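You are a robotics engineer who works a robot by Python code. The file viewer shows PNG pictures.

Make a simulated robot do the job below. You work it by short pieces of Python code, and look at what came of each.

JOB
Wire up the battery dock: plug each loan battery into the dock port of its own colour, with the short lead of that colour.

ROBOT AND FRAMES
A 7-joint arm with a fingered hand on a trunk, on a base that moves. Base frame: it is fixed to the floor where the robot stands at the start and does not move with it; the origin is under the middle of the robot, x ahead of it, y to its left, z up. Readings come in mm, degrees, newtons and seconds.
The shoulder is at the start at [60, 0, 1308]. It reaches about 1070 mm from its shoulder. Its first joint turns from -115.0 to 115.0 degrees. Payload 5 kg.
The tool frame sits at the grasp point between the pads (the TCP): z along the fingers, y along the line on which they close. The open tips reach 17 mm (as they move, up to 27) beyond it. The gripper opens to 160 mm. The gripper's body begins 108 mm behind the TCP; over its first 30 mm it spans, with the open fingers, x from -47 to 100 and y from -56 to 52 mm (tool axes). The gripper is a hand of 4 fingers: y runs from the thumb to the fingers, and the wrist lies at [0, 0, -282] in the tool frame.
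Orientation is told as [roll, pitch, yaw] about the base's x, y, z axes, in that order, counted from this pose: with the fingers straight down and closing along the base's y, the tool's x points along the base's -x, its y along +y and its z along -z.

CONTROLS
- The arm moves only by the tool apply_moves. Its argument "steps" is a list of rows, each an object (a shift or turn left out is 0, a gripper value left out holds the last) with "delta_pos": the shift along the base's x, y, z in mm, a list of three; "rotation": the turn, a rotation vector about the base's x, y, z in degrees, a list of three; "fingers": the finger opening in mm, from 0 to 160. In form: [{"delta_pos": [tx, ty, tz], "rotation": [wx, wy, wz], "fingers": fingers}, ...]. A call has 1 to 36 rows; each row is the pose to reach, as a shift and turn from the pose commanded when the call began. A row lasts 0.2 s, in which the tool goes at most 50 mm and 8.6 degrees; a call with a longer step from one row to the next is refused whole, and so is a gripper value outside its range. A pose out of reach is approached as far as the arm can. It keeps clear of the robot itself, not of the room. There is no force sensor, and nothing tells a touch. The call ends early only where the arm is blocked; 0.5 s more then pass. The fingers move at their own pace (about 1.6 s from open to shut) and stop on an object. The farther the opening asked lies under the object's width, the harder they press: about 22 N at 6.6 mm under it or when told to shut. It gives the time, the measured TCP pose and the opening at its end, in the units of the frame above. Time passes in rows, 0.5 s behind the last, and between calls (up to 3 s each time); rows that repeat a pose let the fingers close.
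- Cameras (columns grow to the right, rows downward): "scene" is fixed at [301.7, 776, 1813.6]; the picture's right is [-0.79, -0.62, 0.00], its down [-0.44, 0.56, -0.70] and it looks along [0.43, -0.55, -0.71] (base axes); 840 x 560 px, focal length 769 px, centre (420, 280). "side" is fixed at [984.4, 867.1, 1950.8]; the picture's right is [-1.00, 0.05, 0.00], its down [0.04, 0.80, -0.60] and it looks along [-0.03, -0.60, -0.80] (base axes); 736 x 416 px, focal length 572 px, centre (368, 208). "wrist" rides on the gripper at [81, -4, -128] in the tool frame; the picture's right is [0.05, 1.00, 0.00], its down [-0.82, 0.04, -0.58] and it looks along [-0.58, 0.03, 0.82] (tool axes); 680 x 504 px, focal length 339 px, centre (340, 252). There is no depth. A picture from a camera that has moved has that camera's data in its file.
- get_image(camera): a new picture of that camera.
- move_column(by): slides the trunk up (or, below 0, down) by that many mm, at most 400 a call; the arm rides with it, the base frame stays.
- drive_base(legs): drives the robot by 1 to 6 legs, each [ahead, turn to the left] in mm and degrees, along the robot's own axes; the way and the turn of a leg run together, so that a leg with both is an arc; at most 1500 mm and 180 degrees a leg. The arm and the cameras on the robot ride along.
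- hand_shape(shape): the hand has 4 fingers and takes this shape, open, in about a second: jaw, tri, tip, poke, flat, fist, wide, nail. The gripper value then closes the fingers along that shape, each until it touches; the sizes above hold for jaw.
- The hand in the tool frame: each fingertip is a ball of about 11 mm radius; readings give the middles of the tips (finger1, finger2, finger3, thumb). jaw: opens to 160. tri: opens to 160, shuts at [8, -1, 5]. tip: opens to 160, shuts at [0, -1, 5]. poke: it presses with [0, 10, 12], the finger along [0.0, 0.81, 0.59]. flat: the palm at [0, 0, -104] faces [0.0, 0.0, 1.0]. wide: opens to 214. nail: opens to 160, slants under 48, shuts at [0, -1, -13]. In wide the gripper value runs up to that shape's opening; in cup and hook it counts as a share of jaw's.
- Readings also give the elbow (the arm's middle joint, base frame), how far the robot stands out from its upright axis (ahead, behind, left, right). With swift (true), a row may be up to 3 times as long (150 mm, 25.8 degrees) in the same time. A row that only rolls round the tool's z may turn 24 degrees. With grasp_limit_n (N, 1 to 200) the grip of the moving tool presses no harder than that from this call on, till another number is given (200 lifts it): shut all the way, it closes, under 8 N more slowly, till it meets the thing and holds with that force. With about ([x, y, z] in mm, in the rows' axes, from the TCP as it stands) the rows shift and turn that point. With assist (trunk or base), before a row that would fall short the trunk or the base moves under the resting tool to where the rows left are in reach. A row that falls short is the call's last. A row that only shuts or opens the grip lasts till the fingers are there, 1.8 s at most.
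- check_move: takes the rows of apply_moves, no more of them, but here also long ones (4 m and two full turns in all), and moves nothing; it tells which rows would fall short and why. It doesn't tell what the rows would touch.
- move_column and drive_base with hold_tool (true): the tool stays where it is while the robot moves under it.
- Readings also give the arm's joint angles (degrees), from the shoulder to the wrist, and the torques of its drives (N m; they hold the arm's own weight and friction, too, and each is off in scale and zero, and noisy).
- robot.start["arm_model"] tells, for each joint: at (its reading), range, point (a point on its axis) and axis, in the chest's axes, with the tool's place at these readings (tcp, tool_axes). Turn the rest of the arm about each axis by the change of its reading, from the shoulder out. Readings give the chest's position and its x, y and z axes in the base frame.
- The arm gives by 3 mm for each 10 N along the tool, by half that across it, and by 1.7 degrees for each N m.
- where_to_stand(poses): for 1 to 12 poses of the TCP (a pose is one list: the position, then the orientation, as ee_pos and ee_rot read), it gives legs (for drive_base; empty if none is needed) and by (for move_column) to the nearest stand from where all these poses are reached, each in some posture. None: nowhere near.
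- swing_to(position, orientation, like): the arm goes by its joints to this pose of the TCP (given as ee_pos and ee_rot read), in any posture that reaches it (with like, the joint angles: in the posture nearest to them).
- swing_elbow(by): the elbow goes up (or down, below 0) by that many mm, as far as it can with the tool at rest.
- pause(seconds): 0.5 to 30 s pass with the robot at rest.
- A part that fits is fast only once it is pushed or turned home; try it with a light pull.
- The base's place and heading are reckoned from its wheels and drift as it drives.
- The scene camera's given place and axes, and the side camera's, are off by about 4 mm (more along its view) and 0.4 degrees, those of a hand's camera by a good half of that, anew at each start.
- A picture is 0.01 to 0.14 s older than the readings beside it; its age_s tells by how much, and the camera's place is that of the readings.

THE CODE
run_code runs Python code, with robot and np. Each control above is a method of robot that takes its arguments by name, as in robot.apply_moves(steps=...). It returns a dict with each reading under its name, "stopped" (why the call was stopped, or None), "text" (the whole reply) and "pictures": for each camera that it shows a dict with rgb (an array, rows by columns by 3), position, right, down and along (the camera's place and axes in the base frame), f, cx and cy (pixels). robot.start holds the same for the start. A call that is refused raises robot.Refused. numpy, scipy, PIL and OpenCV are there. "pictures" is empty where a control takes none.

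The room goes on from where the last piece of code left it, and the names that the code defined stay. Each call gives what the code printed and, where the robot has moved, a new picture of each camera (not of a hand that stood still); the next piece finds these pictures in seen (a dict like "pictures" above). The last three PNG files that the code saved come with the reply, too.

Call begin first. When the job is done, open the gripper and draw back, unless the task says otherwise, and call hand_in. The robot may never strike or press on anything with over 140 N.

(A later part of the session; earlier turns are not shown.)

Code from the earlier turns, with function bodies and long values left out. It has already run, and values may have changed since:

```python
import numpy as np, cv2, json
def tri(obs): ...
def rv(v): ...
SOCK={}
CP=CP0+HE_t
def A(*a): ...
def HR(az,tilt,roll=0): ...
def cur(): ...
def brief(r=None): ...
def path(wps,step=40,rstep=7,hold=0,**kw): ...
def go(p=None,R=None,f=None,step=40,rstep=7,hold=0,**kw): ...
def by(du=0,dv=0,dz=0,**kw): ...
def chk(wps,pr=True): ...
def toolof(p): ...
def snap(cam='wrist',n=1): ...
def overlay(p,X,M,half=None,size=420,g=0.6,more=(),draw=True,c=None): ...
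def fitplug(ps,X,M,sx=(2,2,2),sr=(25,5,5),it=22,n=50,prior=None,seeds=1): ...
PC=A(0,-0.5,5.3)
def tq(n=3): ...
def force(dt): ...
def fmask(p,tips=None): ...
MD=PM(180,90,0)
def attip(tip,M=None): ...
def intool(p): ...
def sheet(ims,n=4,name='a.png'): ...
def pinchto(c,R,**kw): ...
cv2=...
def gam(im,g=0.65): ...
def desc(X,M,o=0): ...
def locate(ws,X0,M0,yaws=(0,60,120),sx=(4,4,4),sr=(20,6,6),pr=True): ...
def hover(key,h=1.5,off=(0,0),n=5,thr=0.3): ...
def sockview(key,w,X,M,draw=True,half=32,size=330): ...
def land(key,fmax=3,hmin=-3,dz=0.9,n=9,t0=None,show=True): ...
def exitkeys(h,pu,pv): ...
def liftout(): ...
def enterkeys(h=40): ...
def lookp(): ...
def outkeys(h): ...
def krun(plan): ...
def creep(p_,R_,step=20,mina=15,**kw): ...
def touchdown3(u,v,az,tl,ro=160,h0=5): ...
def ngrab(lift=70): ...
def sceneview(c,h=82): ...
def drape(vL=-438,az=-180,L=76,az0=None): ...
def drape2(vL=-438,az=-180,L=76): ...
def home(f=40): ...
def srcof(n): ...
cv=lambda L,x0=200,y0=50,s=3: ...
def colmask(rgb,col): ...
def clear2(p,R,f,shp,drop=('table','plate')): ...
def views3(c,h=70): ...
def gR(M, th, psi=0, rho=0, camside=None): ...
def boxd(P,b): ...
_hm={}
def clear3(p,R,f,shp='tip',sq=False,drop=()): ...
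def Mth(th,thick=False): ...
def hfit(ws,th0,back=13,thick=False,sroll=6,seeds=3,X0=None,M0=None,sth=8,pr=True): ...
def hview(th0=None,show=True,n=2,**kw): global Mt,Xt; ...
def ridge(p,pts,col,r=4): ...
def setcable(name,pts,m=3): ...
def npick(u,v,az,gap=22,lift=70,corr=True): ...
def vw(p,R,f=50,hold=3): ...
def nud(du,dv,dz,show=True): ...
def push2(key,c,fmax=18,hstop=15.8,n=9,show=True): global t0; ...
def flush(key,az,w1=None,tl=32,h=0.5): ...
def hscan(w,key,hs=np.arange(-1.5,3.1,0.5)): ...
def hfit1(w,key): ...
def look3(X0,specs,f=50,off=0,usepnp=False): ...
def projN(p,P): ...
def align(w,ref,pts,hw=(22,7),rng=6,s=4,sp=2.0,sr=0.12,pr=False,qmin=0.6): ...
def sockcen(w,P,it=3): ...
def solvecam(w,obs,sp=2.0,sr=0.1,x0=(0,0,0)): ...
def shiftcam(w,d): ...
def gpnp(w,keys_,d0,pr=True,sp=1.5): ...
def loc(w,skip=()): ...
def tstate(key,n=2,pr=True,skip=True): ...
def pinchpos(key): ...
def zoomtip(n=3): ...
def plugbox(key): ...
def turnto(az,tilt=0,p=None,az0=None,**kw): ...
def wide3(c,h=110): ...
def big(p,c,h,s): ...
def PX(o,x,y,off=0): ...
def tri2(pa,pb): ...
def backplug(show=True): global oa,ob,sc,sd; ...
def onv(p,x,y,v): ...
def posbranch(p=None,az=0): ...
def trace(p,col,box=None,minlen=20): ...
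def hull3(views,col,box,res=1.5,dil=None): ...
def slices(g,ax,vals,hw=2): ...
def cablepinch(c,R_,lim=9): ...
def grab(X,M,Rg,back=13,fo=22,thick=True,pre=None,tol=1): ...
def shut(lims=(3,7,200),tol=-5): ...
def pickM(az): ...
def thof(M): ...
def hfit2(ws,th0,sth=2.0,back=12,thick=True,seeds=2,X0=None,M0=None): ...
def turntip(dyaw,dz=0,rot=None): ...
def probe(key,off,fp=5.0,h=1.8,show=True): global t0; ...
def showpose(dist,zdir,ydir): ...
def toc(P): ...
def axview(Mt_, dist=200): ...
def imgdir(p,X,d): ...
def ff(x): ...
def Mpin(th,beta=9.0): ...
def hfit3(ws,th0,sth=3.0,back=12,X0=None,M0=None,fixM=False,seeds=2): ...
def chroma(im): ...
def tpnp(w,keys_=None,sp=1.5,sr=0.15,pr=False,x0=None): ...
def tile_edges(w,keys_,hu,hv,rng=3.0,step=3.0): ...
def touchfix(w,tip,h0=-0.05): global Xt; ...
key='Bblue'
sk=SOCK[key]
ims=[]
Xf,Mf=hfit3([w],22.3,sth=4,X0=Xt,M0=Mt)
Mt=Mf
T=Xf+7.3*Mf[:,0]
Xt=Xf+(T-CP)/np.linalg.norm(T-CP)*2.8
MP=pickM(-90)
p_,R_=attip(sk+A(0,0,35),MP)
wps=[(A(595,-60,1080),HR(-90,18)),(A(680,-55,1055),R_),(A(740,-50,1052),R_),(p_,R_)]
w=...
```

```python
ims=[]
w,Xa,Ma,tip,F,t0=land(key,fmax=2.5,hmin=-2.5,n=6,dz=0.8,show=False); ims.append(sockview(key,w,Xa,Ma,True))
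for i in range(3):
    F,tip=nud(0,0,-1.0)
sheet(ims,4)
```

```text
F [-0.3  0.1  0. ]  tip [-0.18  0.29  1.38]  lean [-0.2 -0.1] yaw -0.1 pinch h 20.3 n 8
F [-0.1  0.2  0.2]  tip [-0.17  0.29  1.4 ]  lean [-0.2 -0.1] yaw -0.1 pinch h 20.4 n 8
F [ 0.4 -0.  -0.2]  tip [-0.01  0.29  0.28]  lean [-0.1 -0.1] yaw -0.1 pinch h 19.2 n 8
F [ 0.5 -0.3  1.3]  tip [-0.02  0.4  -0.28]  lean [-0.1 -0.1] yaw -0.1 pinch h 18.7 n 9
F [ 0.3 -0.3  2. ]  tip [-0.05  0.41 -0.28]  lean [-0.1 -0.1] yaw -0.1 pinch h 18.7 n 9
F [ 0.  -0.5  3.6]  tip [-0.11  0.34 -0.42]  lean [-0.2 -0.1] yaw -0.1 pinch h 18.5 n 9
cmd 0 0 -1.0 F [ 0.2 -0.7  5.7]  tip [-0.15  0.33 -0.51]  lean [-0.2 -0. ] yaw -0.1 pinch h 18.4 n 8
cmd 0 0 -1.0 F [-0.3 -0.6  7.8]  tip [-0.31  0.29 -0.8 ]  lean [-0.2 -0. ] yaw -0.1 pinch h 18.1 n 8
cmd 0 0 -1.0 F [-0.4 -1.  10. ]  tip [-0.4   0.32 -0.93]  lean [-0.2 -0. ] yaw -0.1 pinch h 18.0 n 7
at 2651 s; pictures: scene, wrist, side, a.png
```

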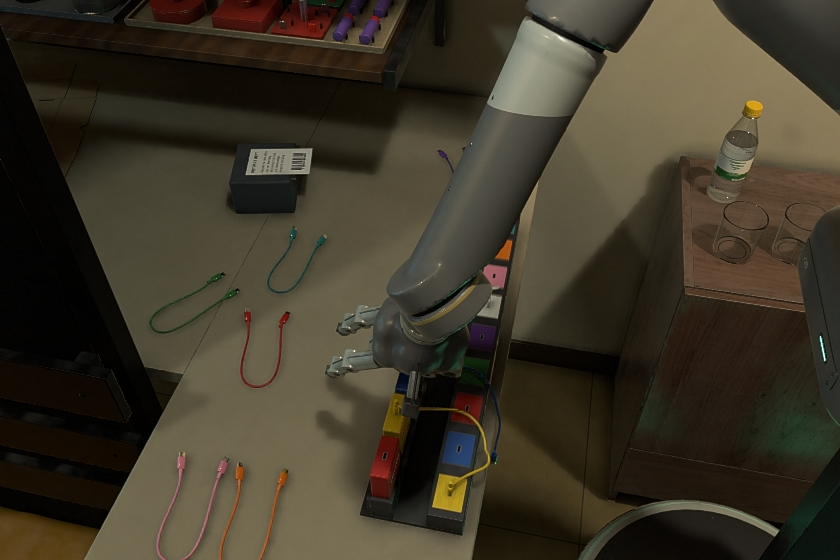

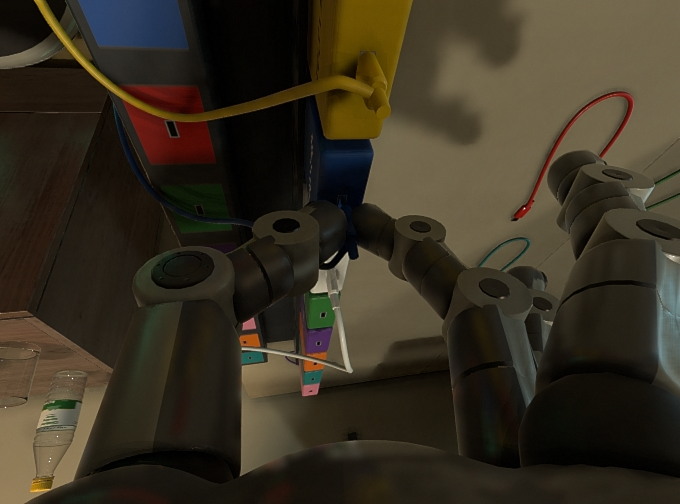

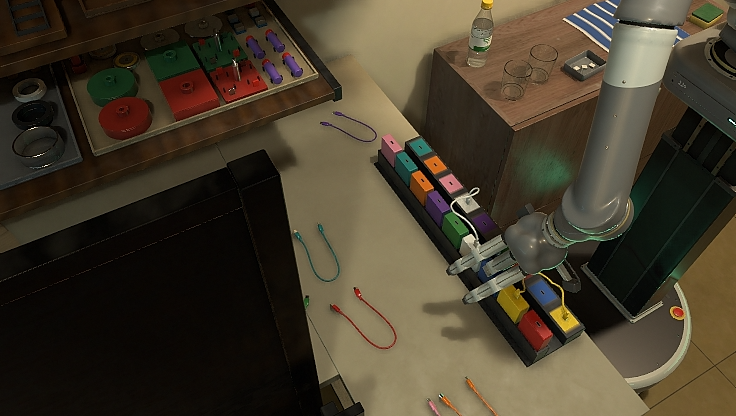

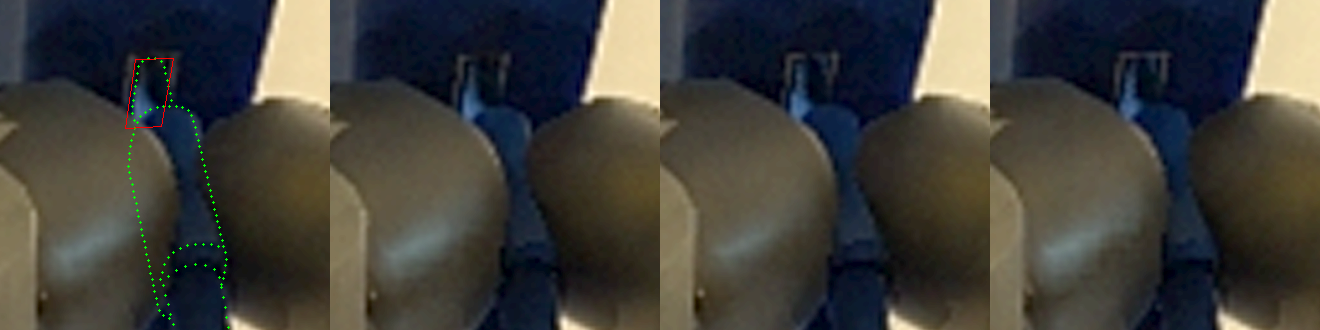

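```python
ims=[]
def turnat(dyaw,off=0,dz=0,show=True,rstep=1.5):
    # yaw about a point 'off' mm from the tip centre toward the camera
    p_,R_=cur(); wd=R_@Mt[:,1]; wd=wd*np.sign(wd@R_[:,0]); w_=p_+R_@(Xt+7.3*Mt[:,0])+wd*off; Rr=rv([0,0,dyaw])
    go(w_+Rr@(p_-w_)+A(0,0,dz),Rr@R_,tol=-10,hold=2,rstep=rstep)
    F=force(tq(3)-t0); print('yaw',dyaw,'F',np.round(F,1),end=''); w,X,M,tip=tstate(key)
    if show: ims.append(sockview(key,w,X,M,False,half=22))
    return F,tip
by(0,0,2.2,tol=-10)
for dy in (3,3,3,3):
    F,tip=turnat(dy,off=4)
    if tip[2]<-1.5: break
sheet(ims,4)
```

```text
yaw 3 F [-0.4  0.9  6.5]  tip [-0.18  0.87 -0.59]  lean [-0.1 -0.1] yaw 2.9 pinch h 18.4 n 6
yaw 3 F [ 0.  -0.5  6.4]  tip [ 0.03  1.47 -0.63]  lean [ 0.  -0.1] yaw 6.1 pinch h 18.3 n 6
yaw 3 F [-0.9  1.2  6.2]  tip [ 0.21  1.72 -0.63]  lean [ 0.1 -0.2] yaw 9.0 pinch h 18.3 n 6
yaw 3 F [-0.2  1.   6.8]  tip [-0.21  1.65 -0.55]  lean [-0. -0.] yaw 12.1 pinch h 18.4 n 6
at 2659 s; pictures: scene, wrist, side, a.png
```

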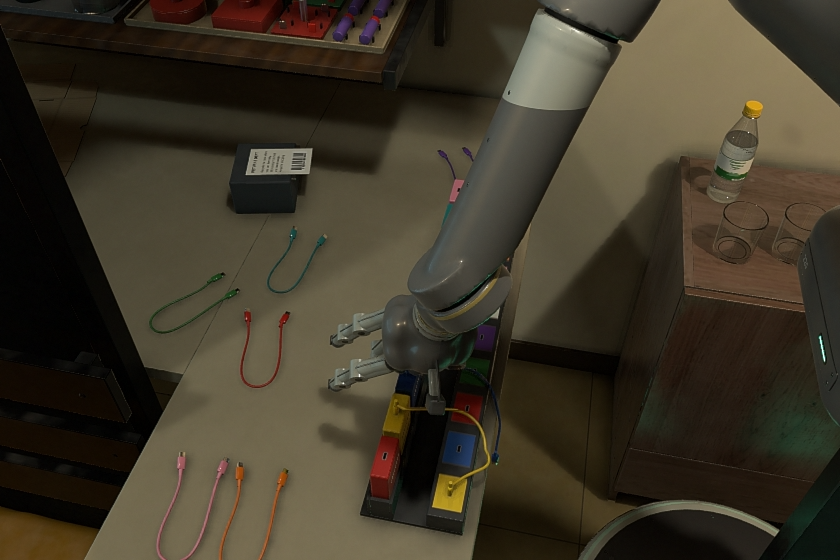

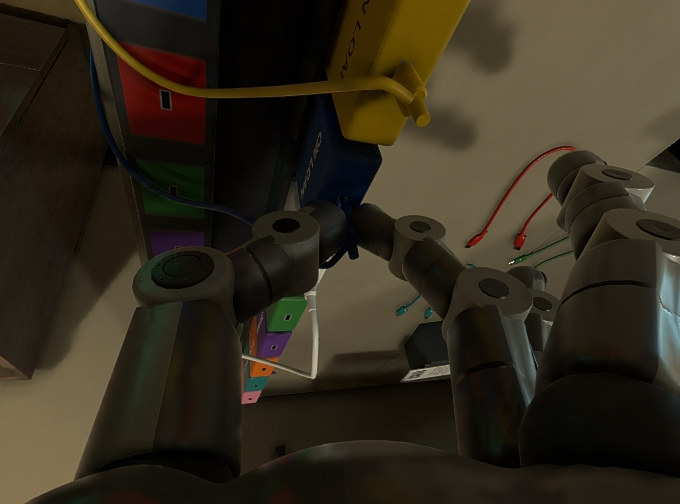

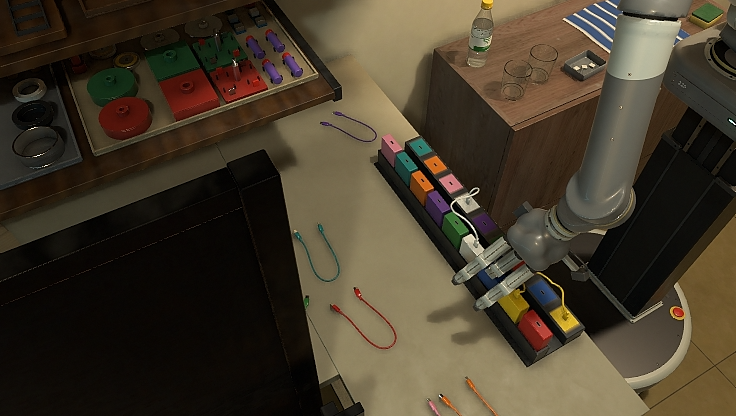

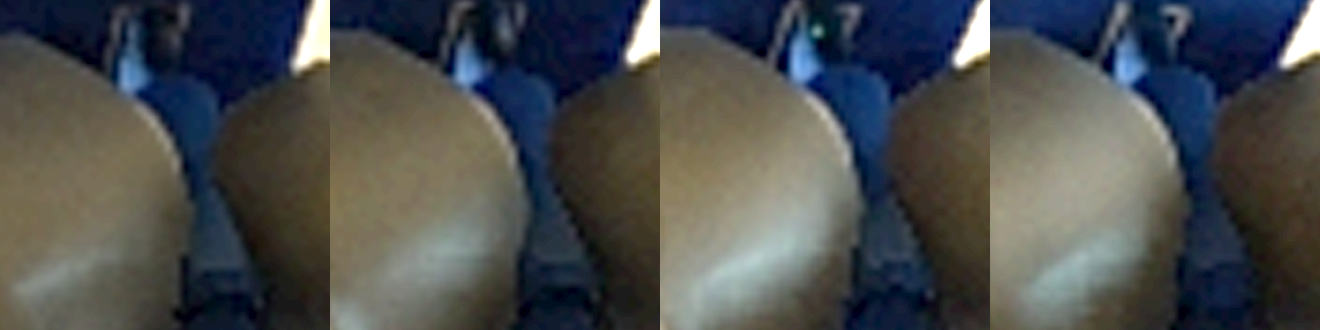

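```python
ims=[]
by(0,0,6,tol=-10,hold=1)
w=snap('wrist',4); fmask(w); Xf,Mf=hfit3([w],21,sth=4,X0=Xt,M0=Mt)
LOG=[]
def quick(key,off,Mg,fp=3.2):
    global t0
    w,Xa,Ma,tip=tstate(key,n=1,pr=False)
    for i in range(2):
        e=A(off[0],off[1],1.0)-tip
        if np.hypot(*e[:2])<0.2 and abs(e[2])<0.6: break
        p_,R_=cur(); path([(p_+e+A(0,0,2.0),R_),(p_+e,R_)],hold=1,tol=-10)
        w,Xa,Ma,tip=tstate(key,n=1,pr=False)
    t0=tq(2); by(0,0,-tip[2]-1.2,tol=-10,hold=1)
    for i in range(5):
        F=force(tq(2)-t0)
        if F[2]>fp-0.8: break
        by(0,0,-0.9,tol=-10,hold=1)
    w,Xa,Ma,tip=tstate(key,n=2,pr=False); yaw=float(desc(Xa,Ma).split('yaw')[1]); LOG.append((*tip,yaw,F[2]))
    print('tip',np.round(tip,2),'yaw %.1f'%yaw,'F',np.round(F,1),'n',w['good'])
    return F,tip,w,Xa,Ma
Mg=rv([0,0,2])@MP
go(*attip(sk+A(0,0,3),Mg),tol=-10,hold=1)
for off in [(3.5,0),(0,-0.6),(0,-1.3),(0.6,-0.6),(-0.6,-0.6),(0,-2.0)]:
    F,tip,w,Xa,Ma=quick(key,off,Mg); ims.append(sockview(key,w,Xa,Ma,False,half=26))
    if tip[2]<-1.5: break
    by(0,0,3.5,tol=-10,hold=1)
sheet(ims,3)
```

```text
hfit 0.413 th 23.3 side -12.2 roll -4.3 pinch in plug [-9.7 -0.3 -0.9] tip [ 6.7 -3.1 20.3]
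tip [ 2.48  0.21 -0.5 ] yaw 1.9 F [-0.8 -0.2  3.9] n 6
tip [ 0.   -0.15 -0.42] yaw 1.8 F [-0.6  0.2  3.5] n 6
tip [-0.81 -0.71 -0.48] yaw 1.9 F [0.5 0.5 3.5] n 7
tip [ 1.12 -0.48 -0.17] yaw 1.8 F [-0.7 -0.3  2.7] n 6
tip [-0.16 -0.84 -0.34] yaw 1.9 F [-0.1 -0.2  2.8] n 6
tip [-0.16 -1.92 -0.43] yaw 1.8 F [-0.2 -0.4  4.2] n 6
at 2689 s; pictures: scene, wrist, side, a.png
```

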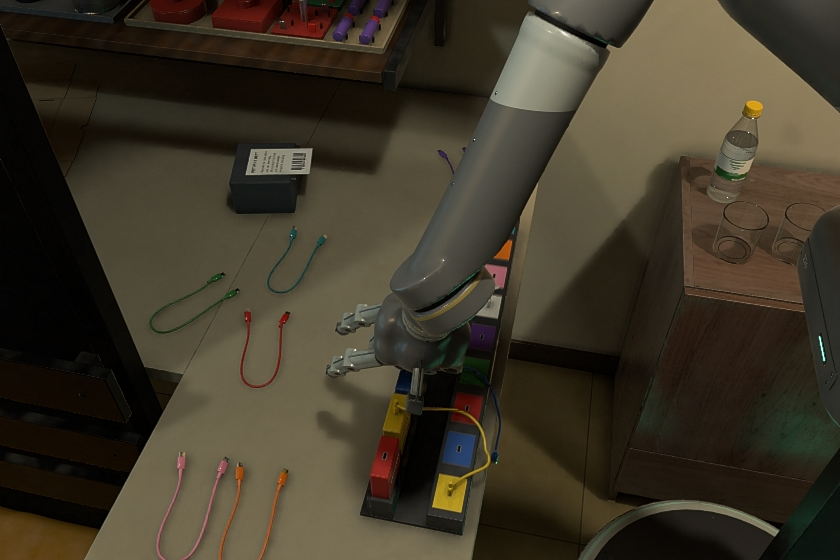

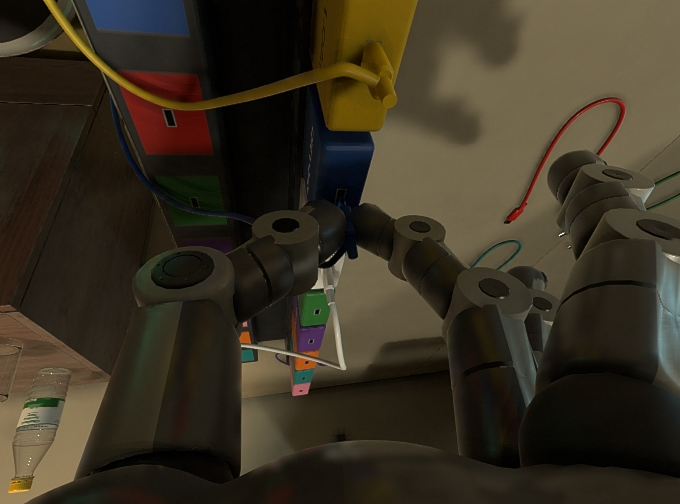

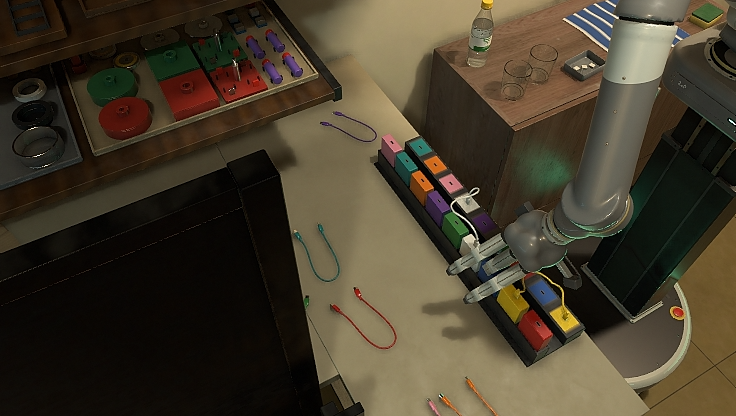

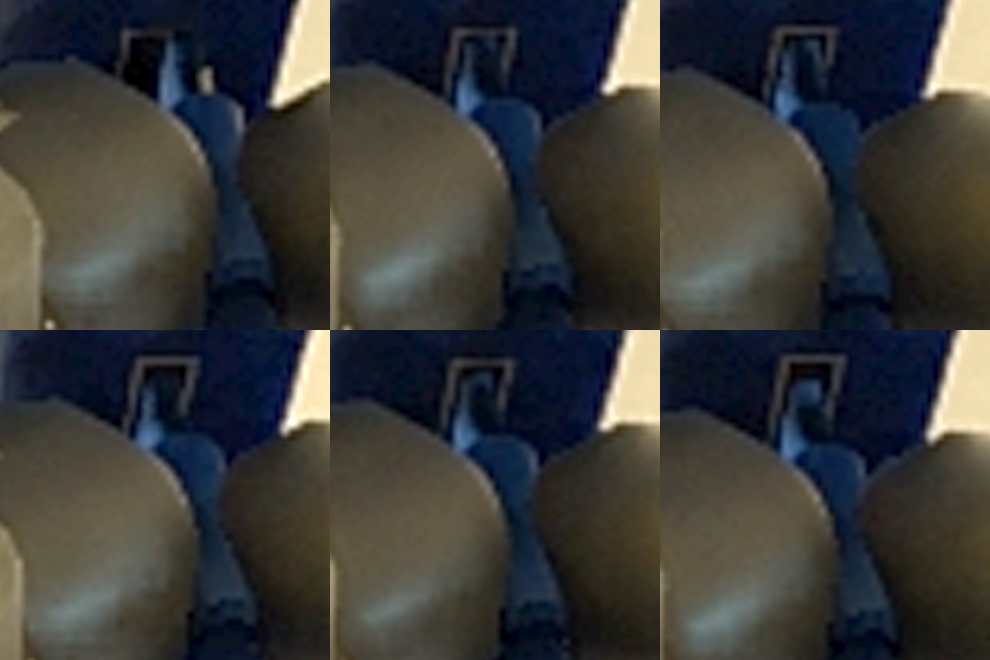

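```python
ims=[]
F,tip,w,Xa,Ma=quick(key,(0,-0.5),Mg)
tp,tR=toolof(w); print(clear3(tp,tR,0,sq=True))
P_,nm=_hm[('tip',0)][0],np.array(_hm[('tip',0)][1]); W_=tp+P_[:,:3]@tR.T
for n in sorted(set(nm)):
    k=nm==n; i=(W_[k,2]-P_[k,3]).argmin(); print(n,np.round(W_[k][i]-sk,1),P_[k,3][i],end='; ')
print()
for nme,Ml in (('lean0',pickM(90)),('lean5',rv([0,-5,0])@pickM(90))):
    print(nme,clear3(*attip(SOCK['Pblue'],Ml),0,sq=True,drop=('bats',)))
sc=snap('scene',4); sd=snap('side',4)
a,oa=big(sc,sk+A(-20,0,15),40,7); b,ob=big(sd,sk+A(-20,0,15),40,7)
c=gam(cv2.resize(np.asarray(w['rgb'])[170:310,240:380],(560,560),interpolation=cv2.INTER_CUBIC),0.5)
sheet([a,b,c],3)
```

```text
tip [ 1.22 -0.42 -0.11] yaw 1.9 F [-1.3 -0.3  3.3] n 6
(-0.4, 'thnail', 'bats')
body [-50.5  62.5 138. ] 33.0; cam [-34.  124.9 114.8] 20.0; f1 [117.   48.   49.6] 10.5; f1nail [129.9  52.6  46.8] 1.0; f1s [92.  38.9 27.1] 10.5; f1snail [102.5  41.5  18.7] 1.0; f2 [12.8  2.2 20.6] 10.5; f2nail [14.4  1.7  4.9] 1.0; f3 [118.7  -8.3  70.3] 10.5; f3nail [131.6  -3.7  67.5] 1.0; f3s [ 93.7 -17.4  47.7] 10.5; f3snail [104.2 -14.8  39.4] 1.0; neck [-36.6  61.  185. ] 40.0; th [-15.  -0.  17.] 12.5; thnail [-11.1  -0.6   0.6] 1.0; wrist [-57.   94.2 277.1] 62.0; 
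lean0 (-0.3, 'thnail', 'bar')
lean5 (0.8, 'thnail', 'bar')
at 2693 s; pictures: scene, wrist, side, a.png
```

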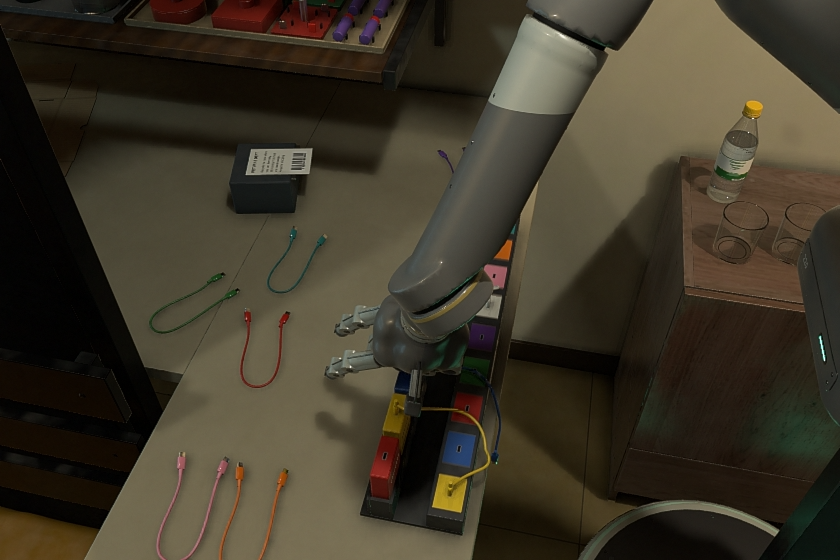

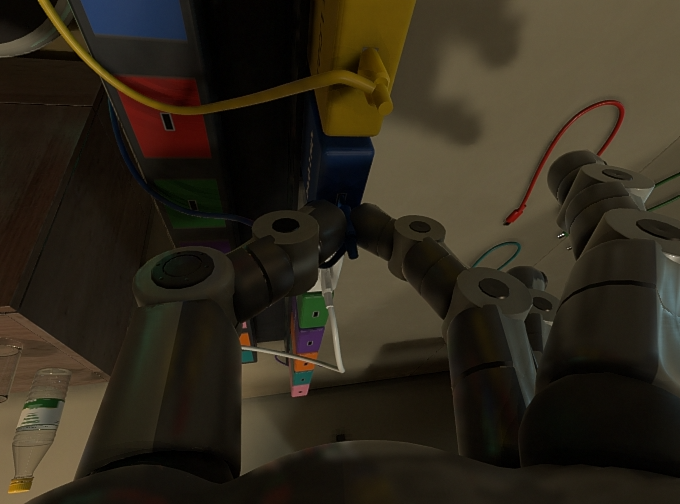

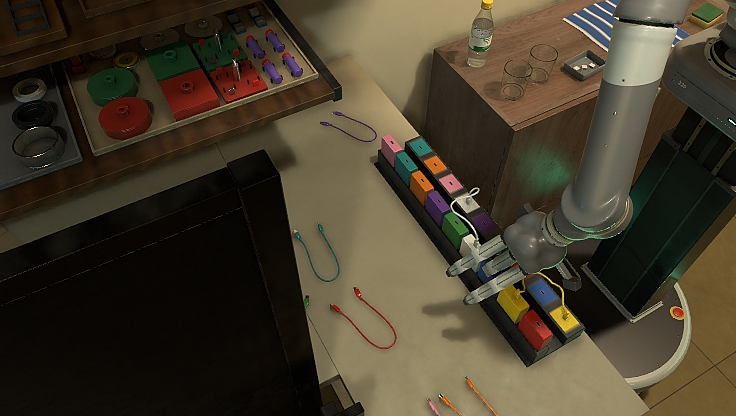

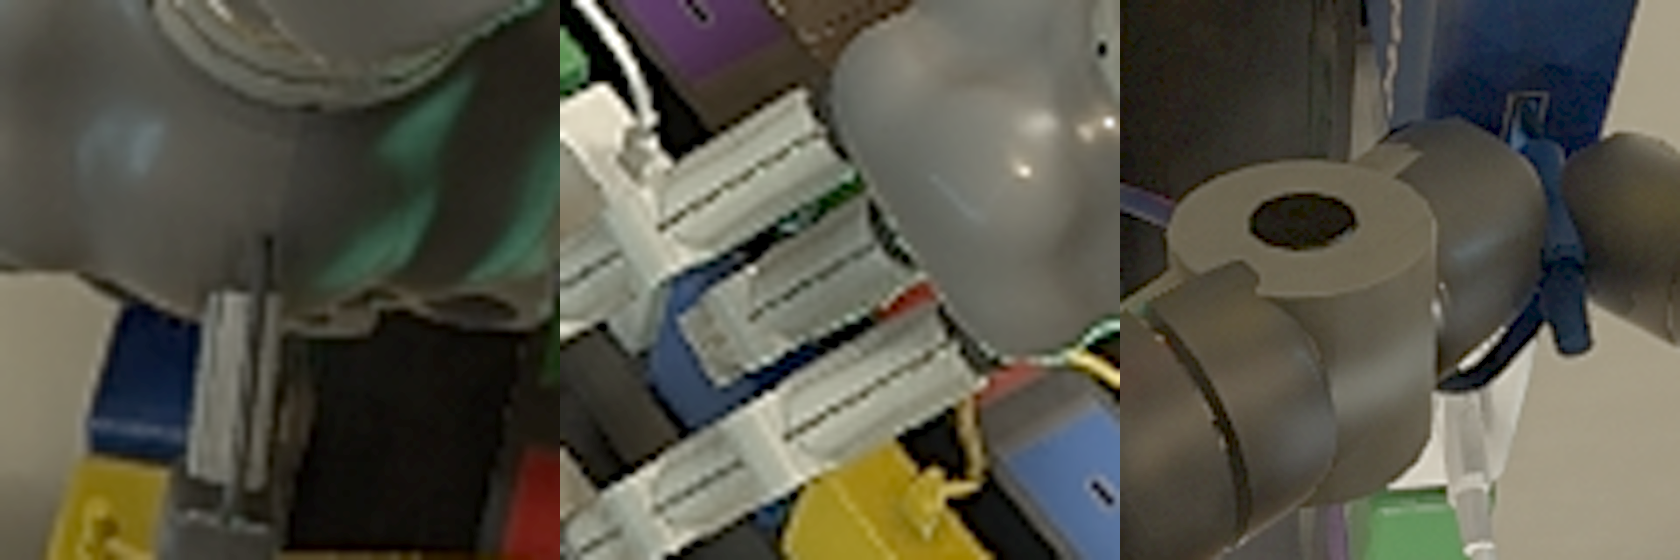

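```python
ims=[]
by(0,0,20,tol=-10,hold=1)
pinchto(A(795,-49,1022),HR(-125,15),step=12,rstep=5,tol=0)
pinchto(A(825,-49,1005),HR(-160,10),step=10,rstep=5,tol=0,hold=2)
views3(A(740,-49,960),h=80)
pinchto(A(838,-49,955),HR(-160,10),step=8,tol=0,hold=3); brief()
views3(A(740,-49,960),h=80)
sheet(ims,3)
```

```text
t 2700.4 at [839.1 -48.8 959.8] err [ 0.1  0.4 -0.4] rerr [-0.   0.  -0.1] gap 0.1 q [ 15  69  31  74 -57  69  77] elb [ 589. -151. 1475.]
at 2701 s; pictures: scene, wrist, side, a.png
```

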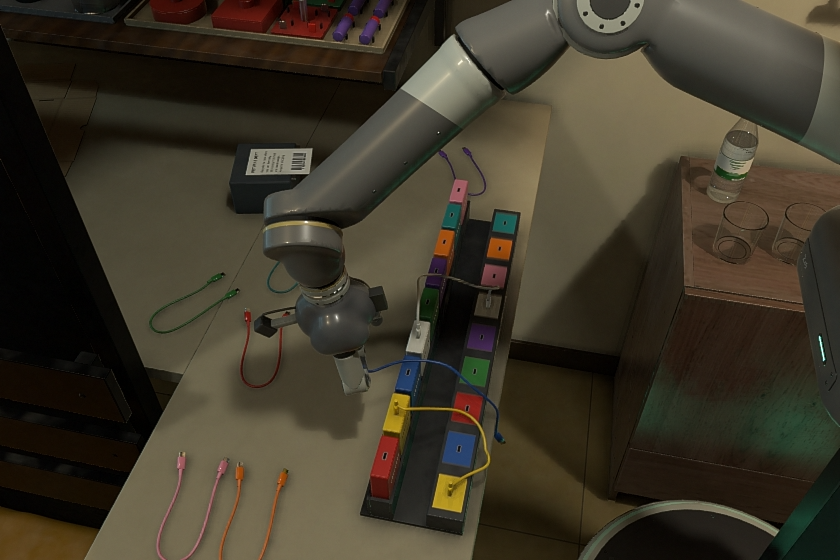

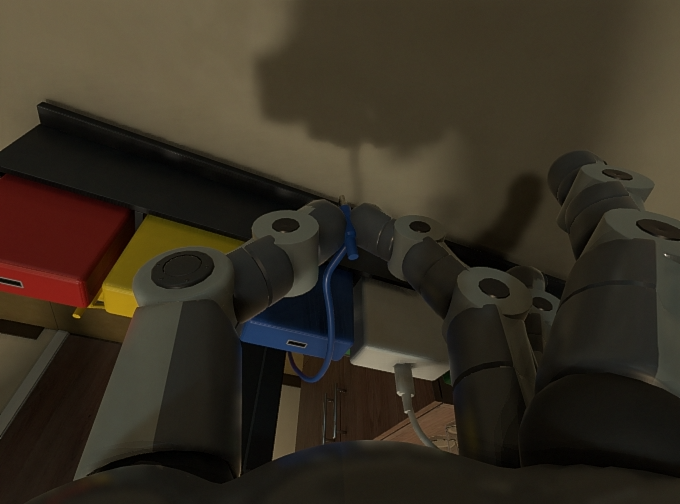

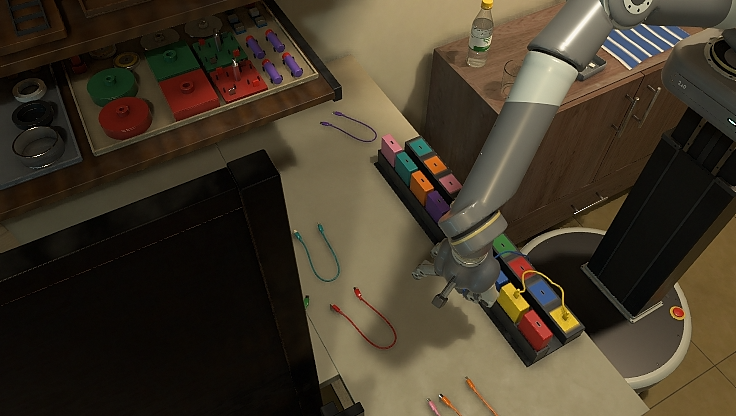

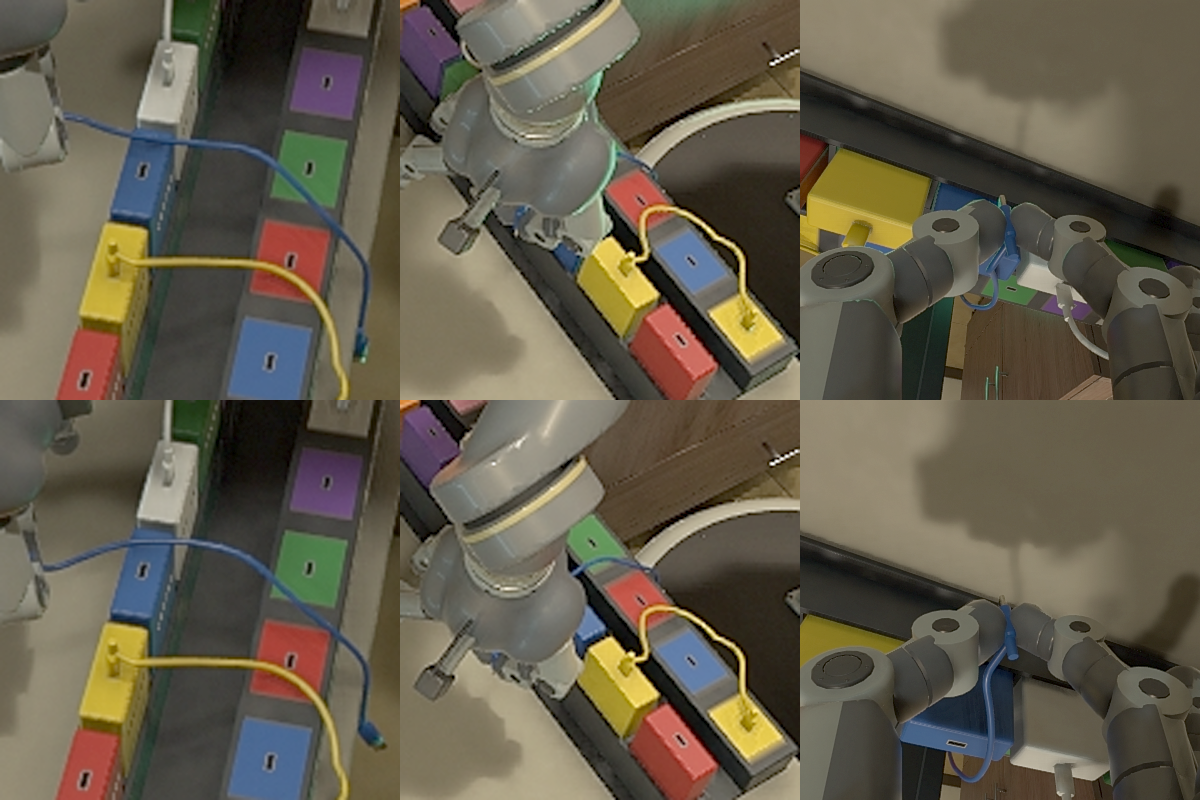

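```python
ims=[]
pinchto(A(832,-40,950),HR(-160,10),step=6,tol=0,hold=2)
go(f=30,hold=8,tol=0)
w0=snap('wrist',2); w0['mask']=None
pinchto(A(865,-28,965),HR(-160,10),f=40,step=10,tol=0,hold=3)
sc,sd,w1=views3(A(760,-49,950),h=80); w1['mask']=None
sheet(ims,3)
```

```text
at 2706 s; pictures: scene, wrist, side, a.png
```

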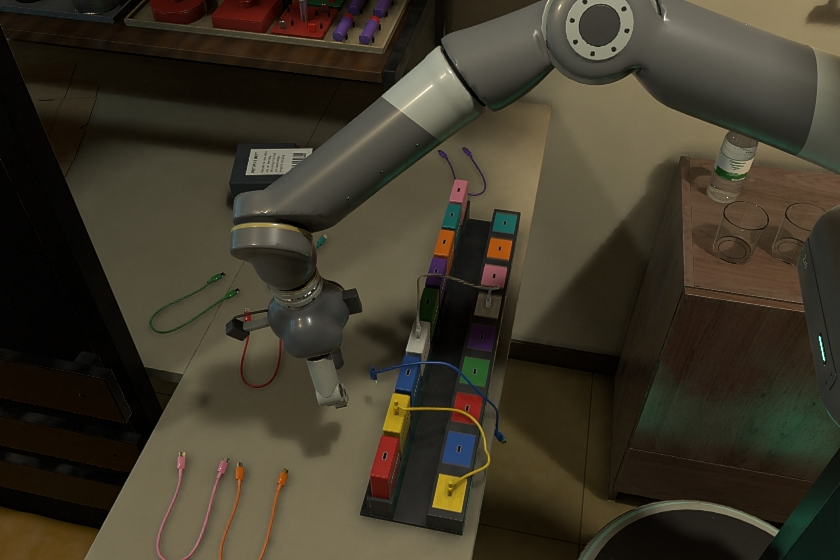

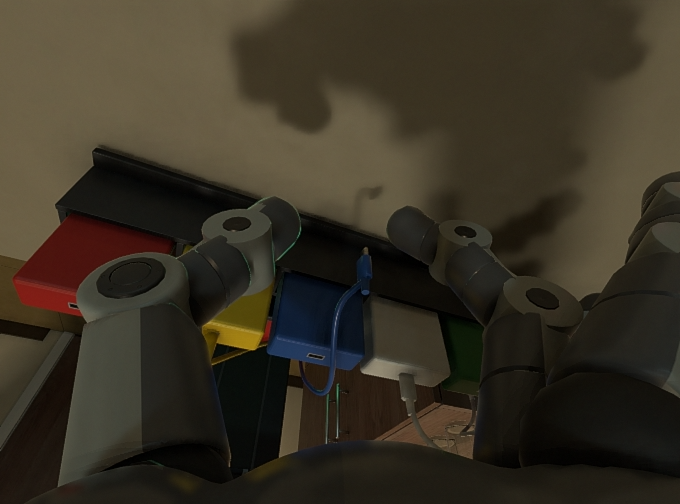

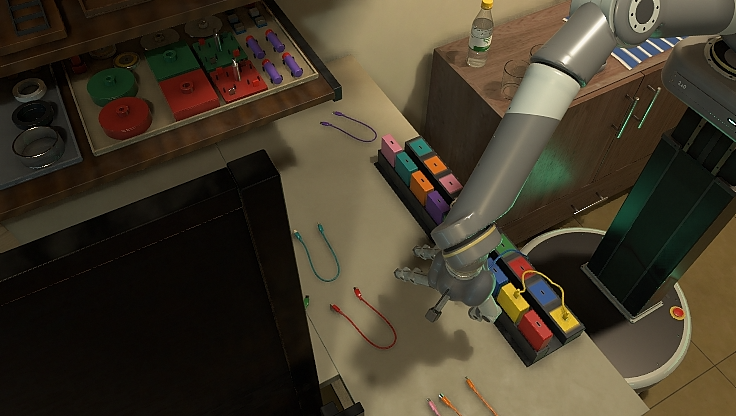

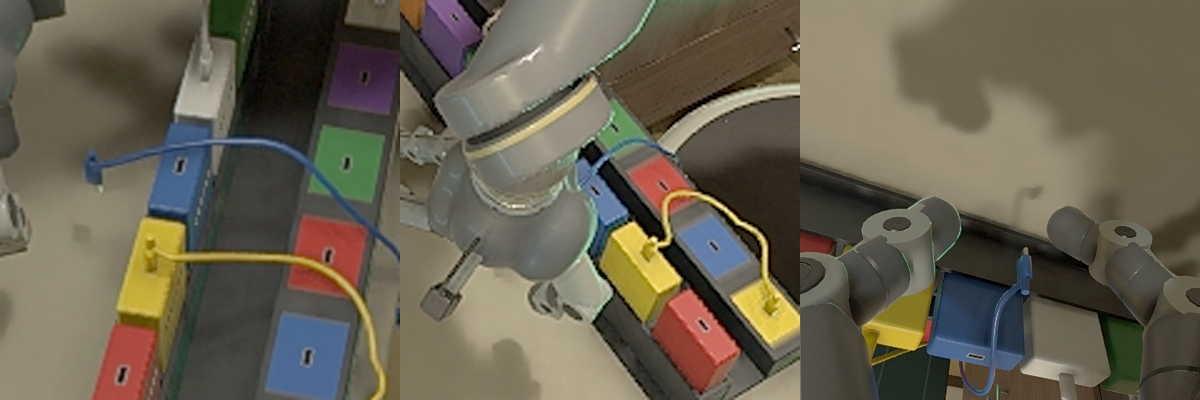

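```python
ims=[]
Xg=tri([(w1,365,256),(sc,374,379)])[0]; print(Xg)
ws=[w1]+look3(Xg,[(-185,12,200),(-125,12,215),(-100,10,250)],usepnp=False)
X,M,w2_=locate(ws,Xg,MD,yaws=(0,45,90,135),sx=(3,3,3))
for w_ in w2_: ims.append(overlay(w_,X,M,size=330))
sheet(ims,4); brief()
```

```text
[824.63 -59.49 934.68]
locate s 0.60 X [823.1 -59.5 937.3] lean [-0.7 -1.2] yaw 76.8 ray res [0.36, 1.09, 0.82, 0.48] alt yaw [' 76.8', ' 76.8']
t 2711.3 at [ 831.5    4.9 1011.3] err [-1.8  1.8  0.9] rerr [ 0.1  0.2 -0.1] gap 49.9 q [ 12  62  36  84 -69  67  35] elb [ 581. -126. 1525.]
at 2711 s; pictures: scene, wrist, side, a.png
```

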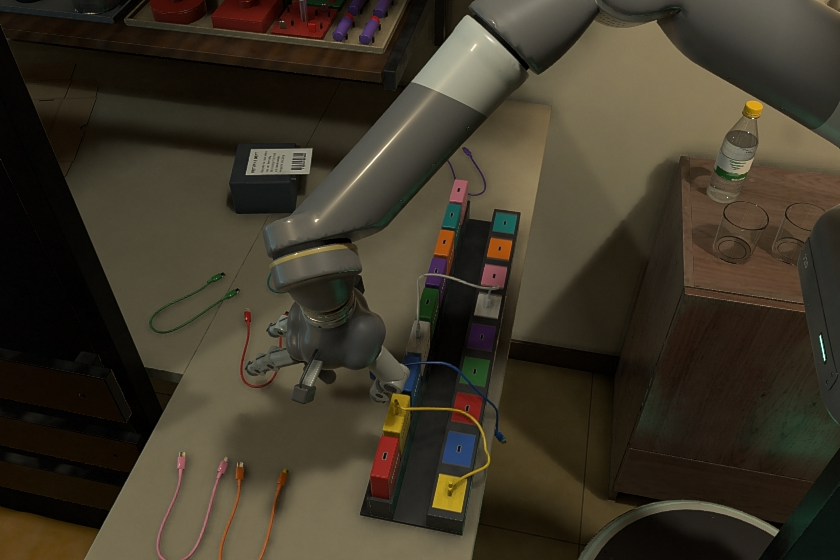

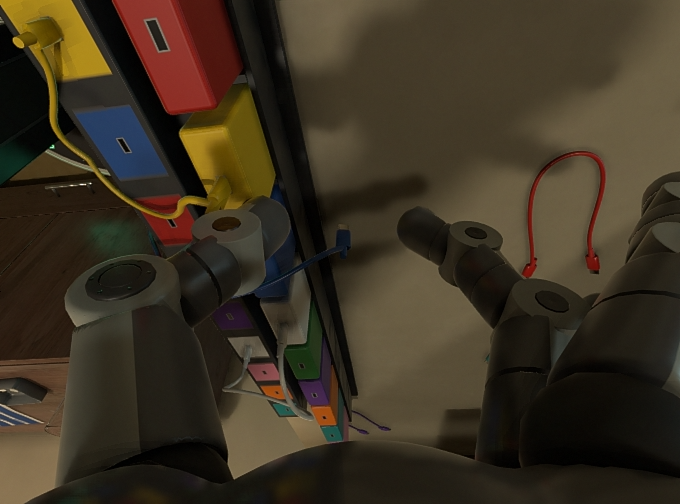

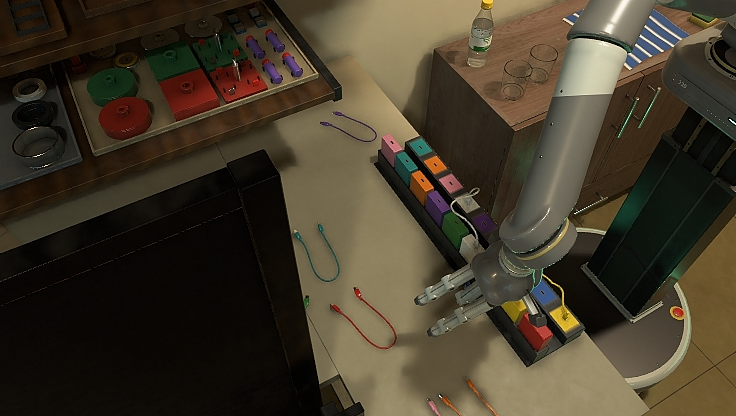

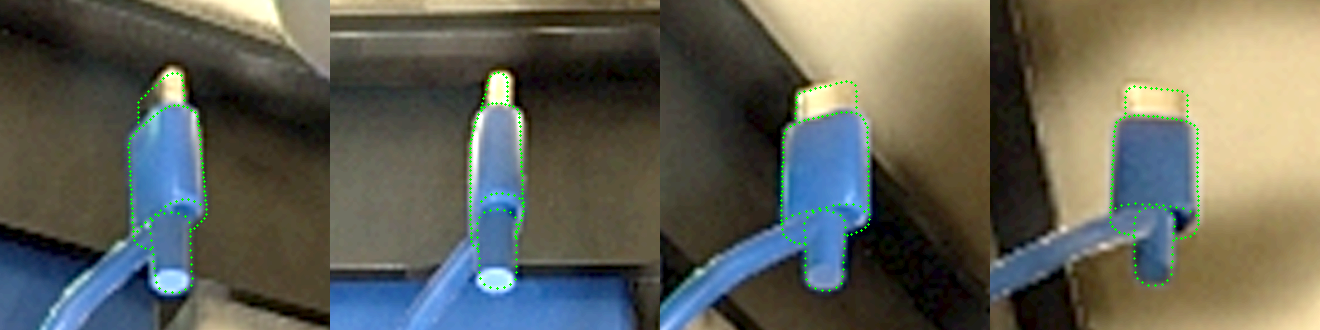

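```python
ims=[]
Rg=HR(-173,15); cg=X-M[:,0]*15.3
print(clear3(cg-Rg@PC,Rg,0,sq=True),clear3(cg-Rg@PC,Rg,22))
pinchto(A(860,-40,1010),HR(-160,12),f=22)
w,e=grab(X,M,Rg,back=15.3,pre=25)
X3,M3,_=locate(ws+[w],X,M,yaws=(0,8,-8),sx=(1,1,1),sr=(5,2,2))
tp,tR=toolof(w); e=X3-M3[:,0]*15.3-(tp+tR@PC); print('e',np.round(e,1))
ims.append(overlay(w,X,M,size=400,half=40))
sheet(ims,3)
```

```text
(12.1, 'f3s', 'bats') (19.9, 'thnail', 'holder')
err(d,y,ax) [-4.8  0.1 -2.7]
locate s 0.61 X [823.  -59.6 937.2] lean [-0.3 -0.8] yaw 74.3 ray res [0.33, 1.15, 0.84, 0.54, 0.25] alt yaw [' 74.3', ' 74.3']
e [-0.5 -0.8 -2.7]
at 2717 s; pictures: scene, wrist, side, a.png
```

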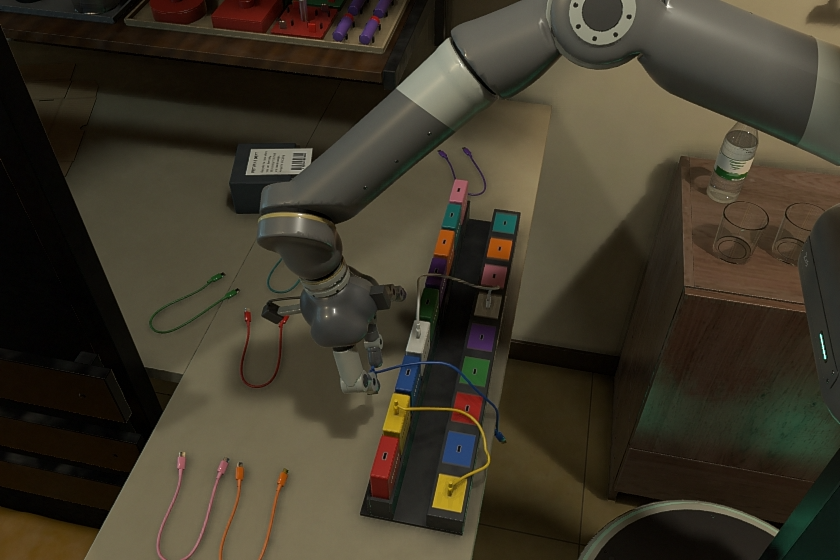

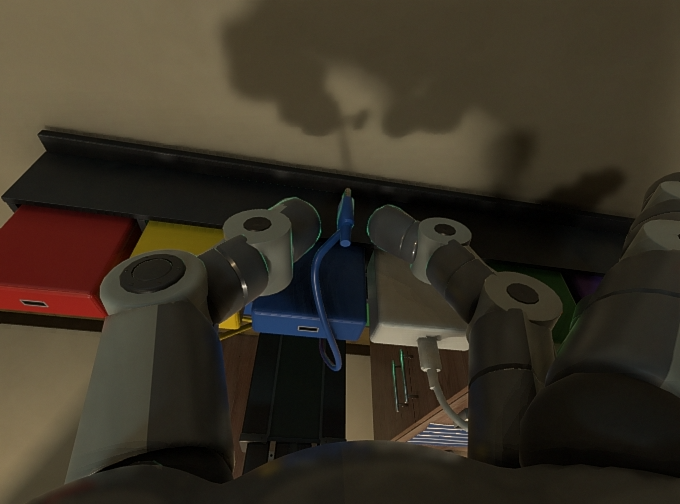

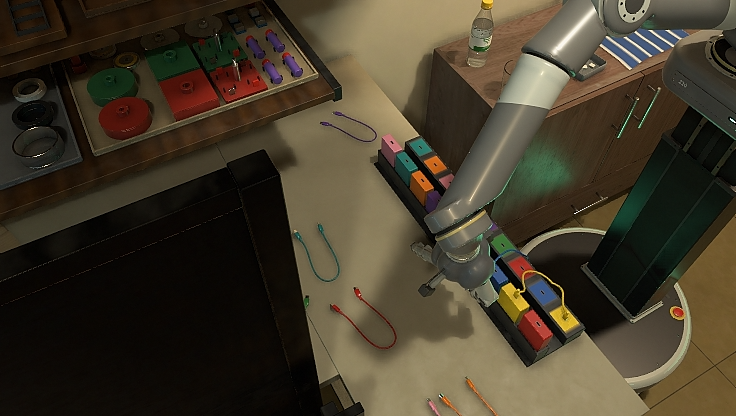

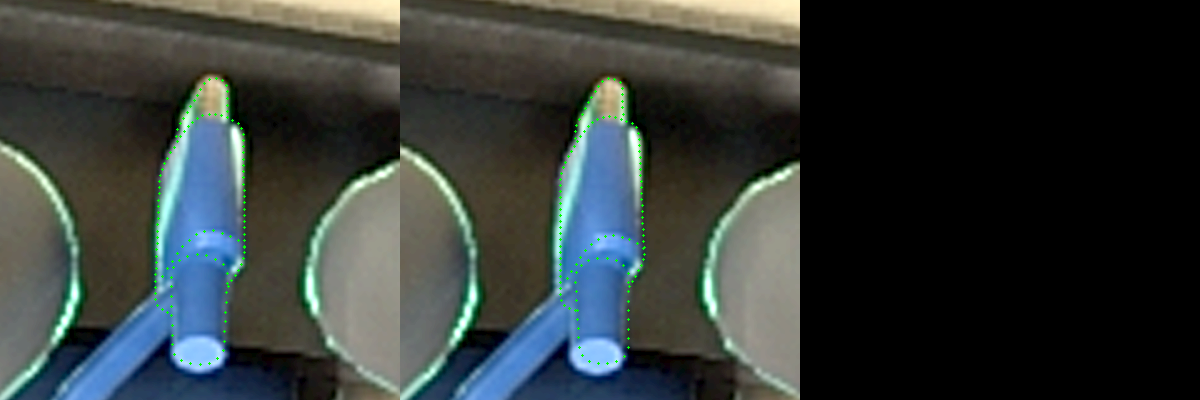

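```python
ims=[]
def relerr(X,M,back):
    w=snap('wrist',2); fmask(w)
    # plug pixel position only; depth along the ray from the multi-view estimate
    r_=max(fitplug([w],X,M,sx=(1.0,1.0,1.0),sr=(1,0.5,0.5),seeds=1,it=14),key=lambda r:r[0])
    d=r_[1]-X; r=X-w['position']; r/=np.linalg.norm(r); Xn=X+d-r*(d@r)
    tp,tR=toolof(w); e=Xn-M[:,0]*back-(tp+tR@PC); print('rel err',np.round(e,1)); return e,w,Xn
by(-0.5,-0.8,-2.3,hold=3,tol=-2)
e,w,Xn=relerr(X3,M3,15.5)
if np.abs(e).max()>0.9:
    by(*e,hold=3,tol=-2); e,w,Xn=relerr(X3,M3,15.5)
shut()
by(8,0,12,step=8,hold=2)
w=snap('wrist',4); fmask(w); print(w['tips'])
Xt,Mt=hfit3([w],16,back=15,sth=3)
ims.append(overlay(intool(w),Xt,Mt,size=400,half=45,c=(341,215)))
ims.append(overlay(intool(w),Xt,Mt,size=400,half=45,c=(341,215),draw=False))
sheet(ims,3)
```

```text
rel err [1.  0.5 1.7]
rel err [-0.3  0.1 -0.3]
gap 0.0 gap 0.0 gap 0.4 
[[ 30.4  95.    4. ]
 [  0.1  10.1   5.5]
 [-30.4  94.6   3.9]
 [  0.3 -13.1   4.7]]
  hfit 0.461 th 19.2 side -6.9 roll -3.8 pinch in plug [-14.7   0.   -0.8] tip [ 7.4 -3.9 25.5]
at 2724 s; pictures: scene, wrist, side, a.png
```

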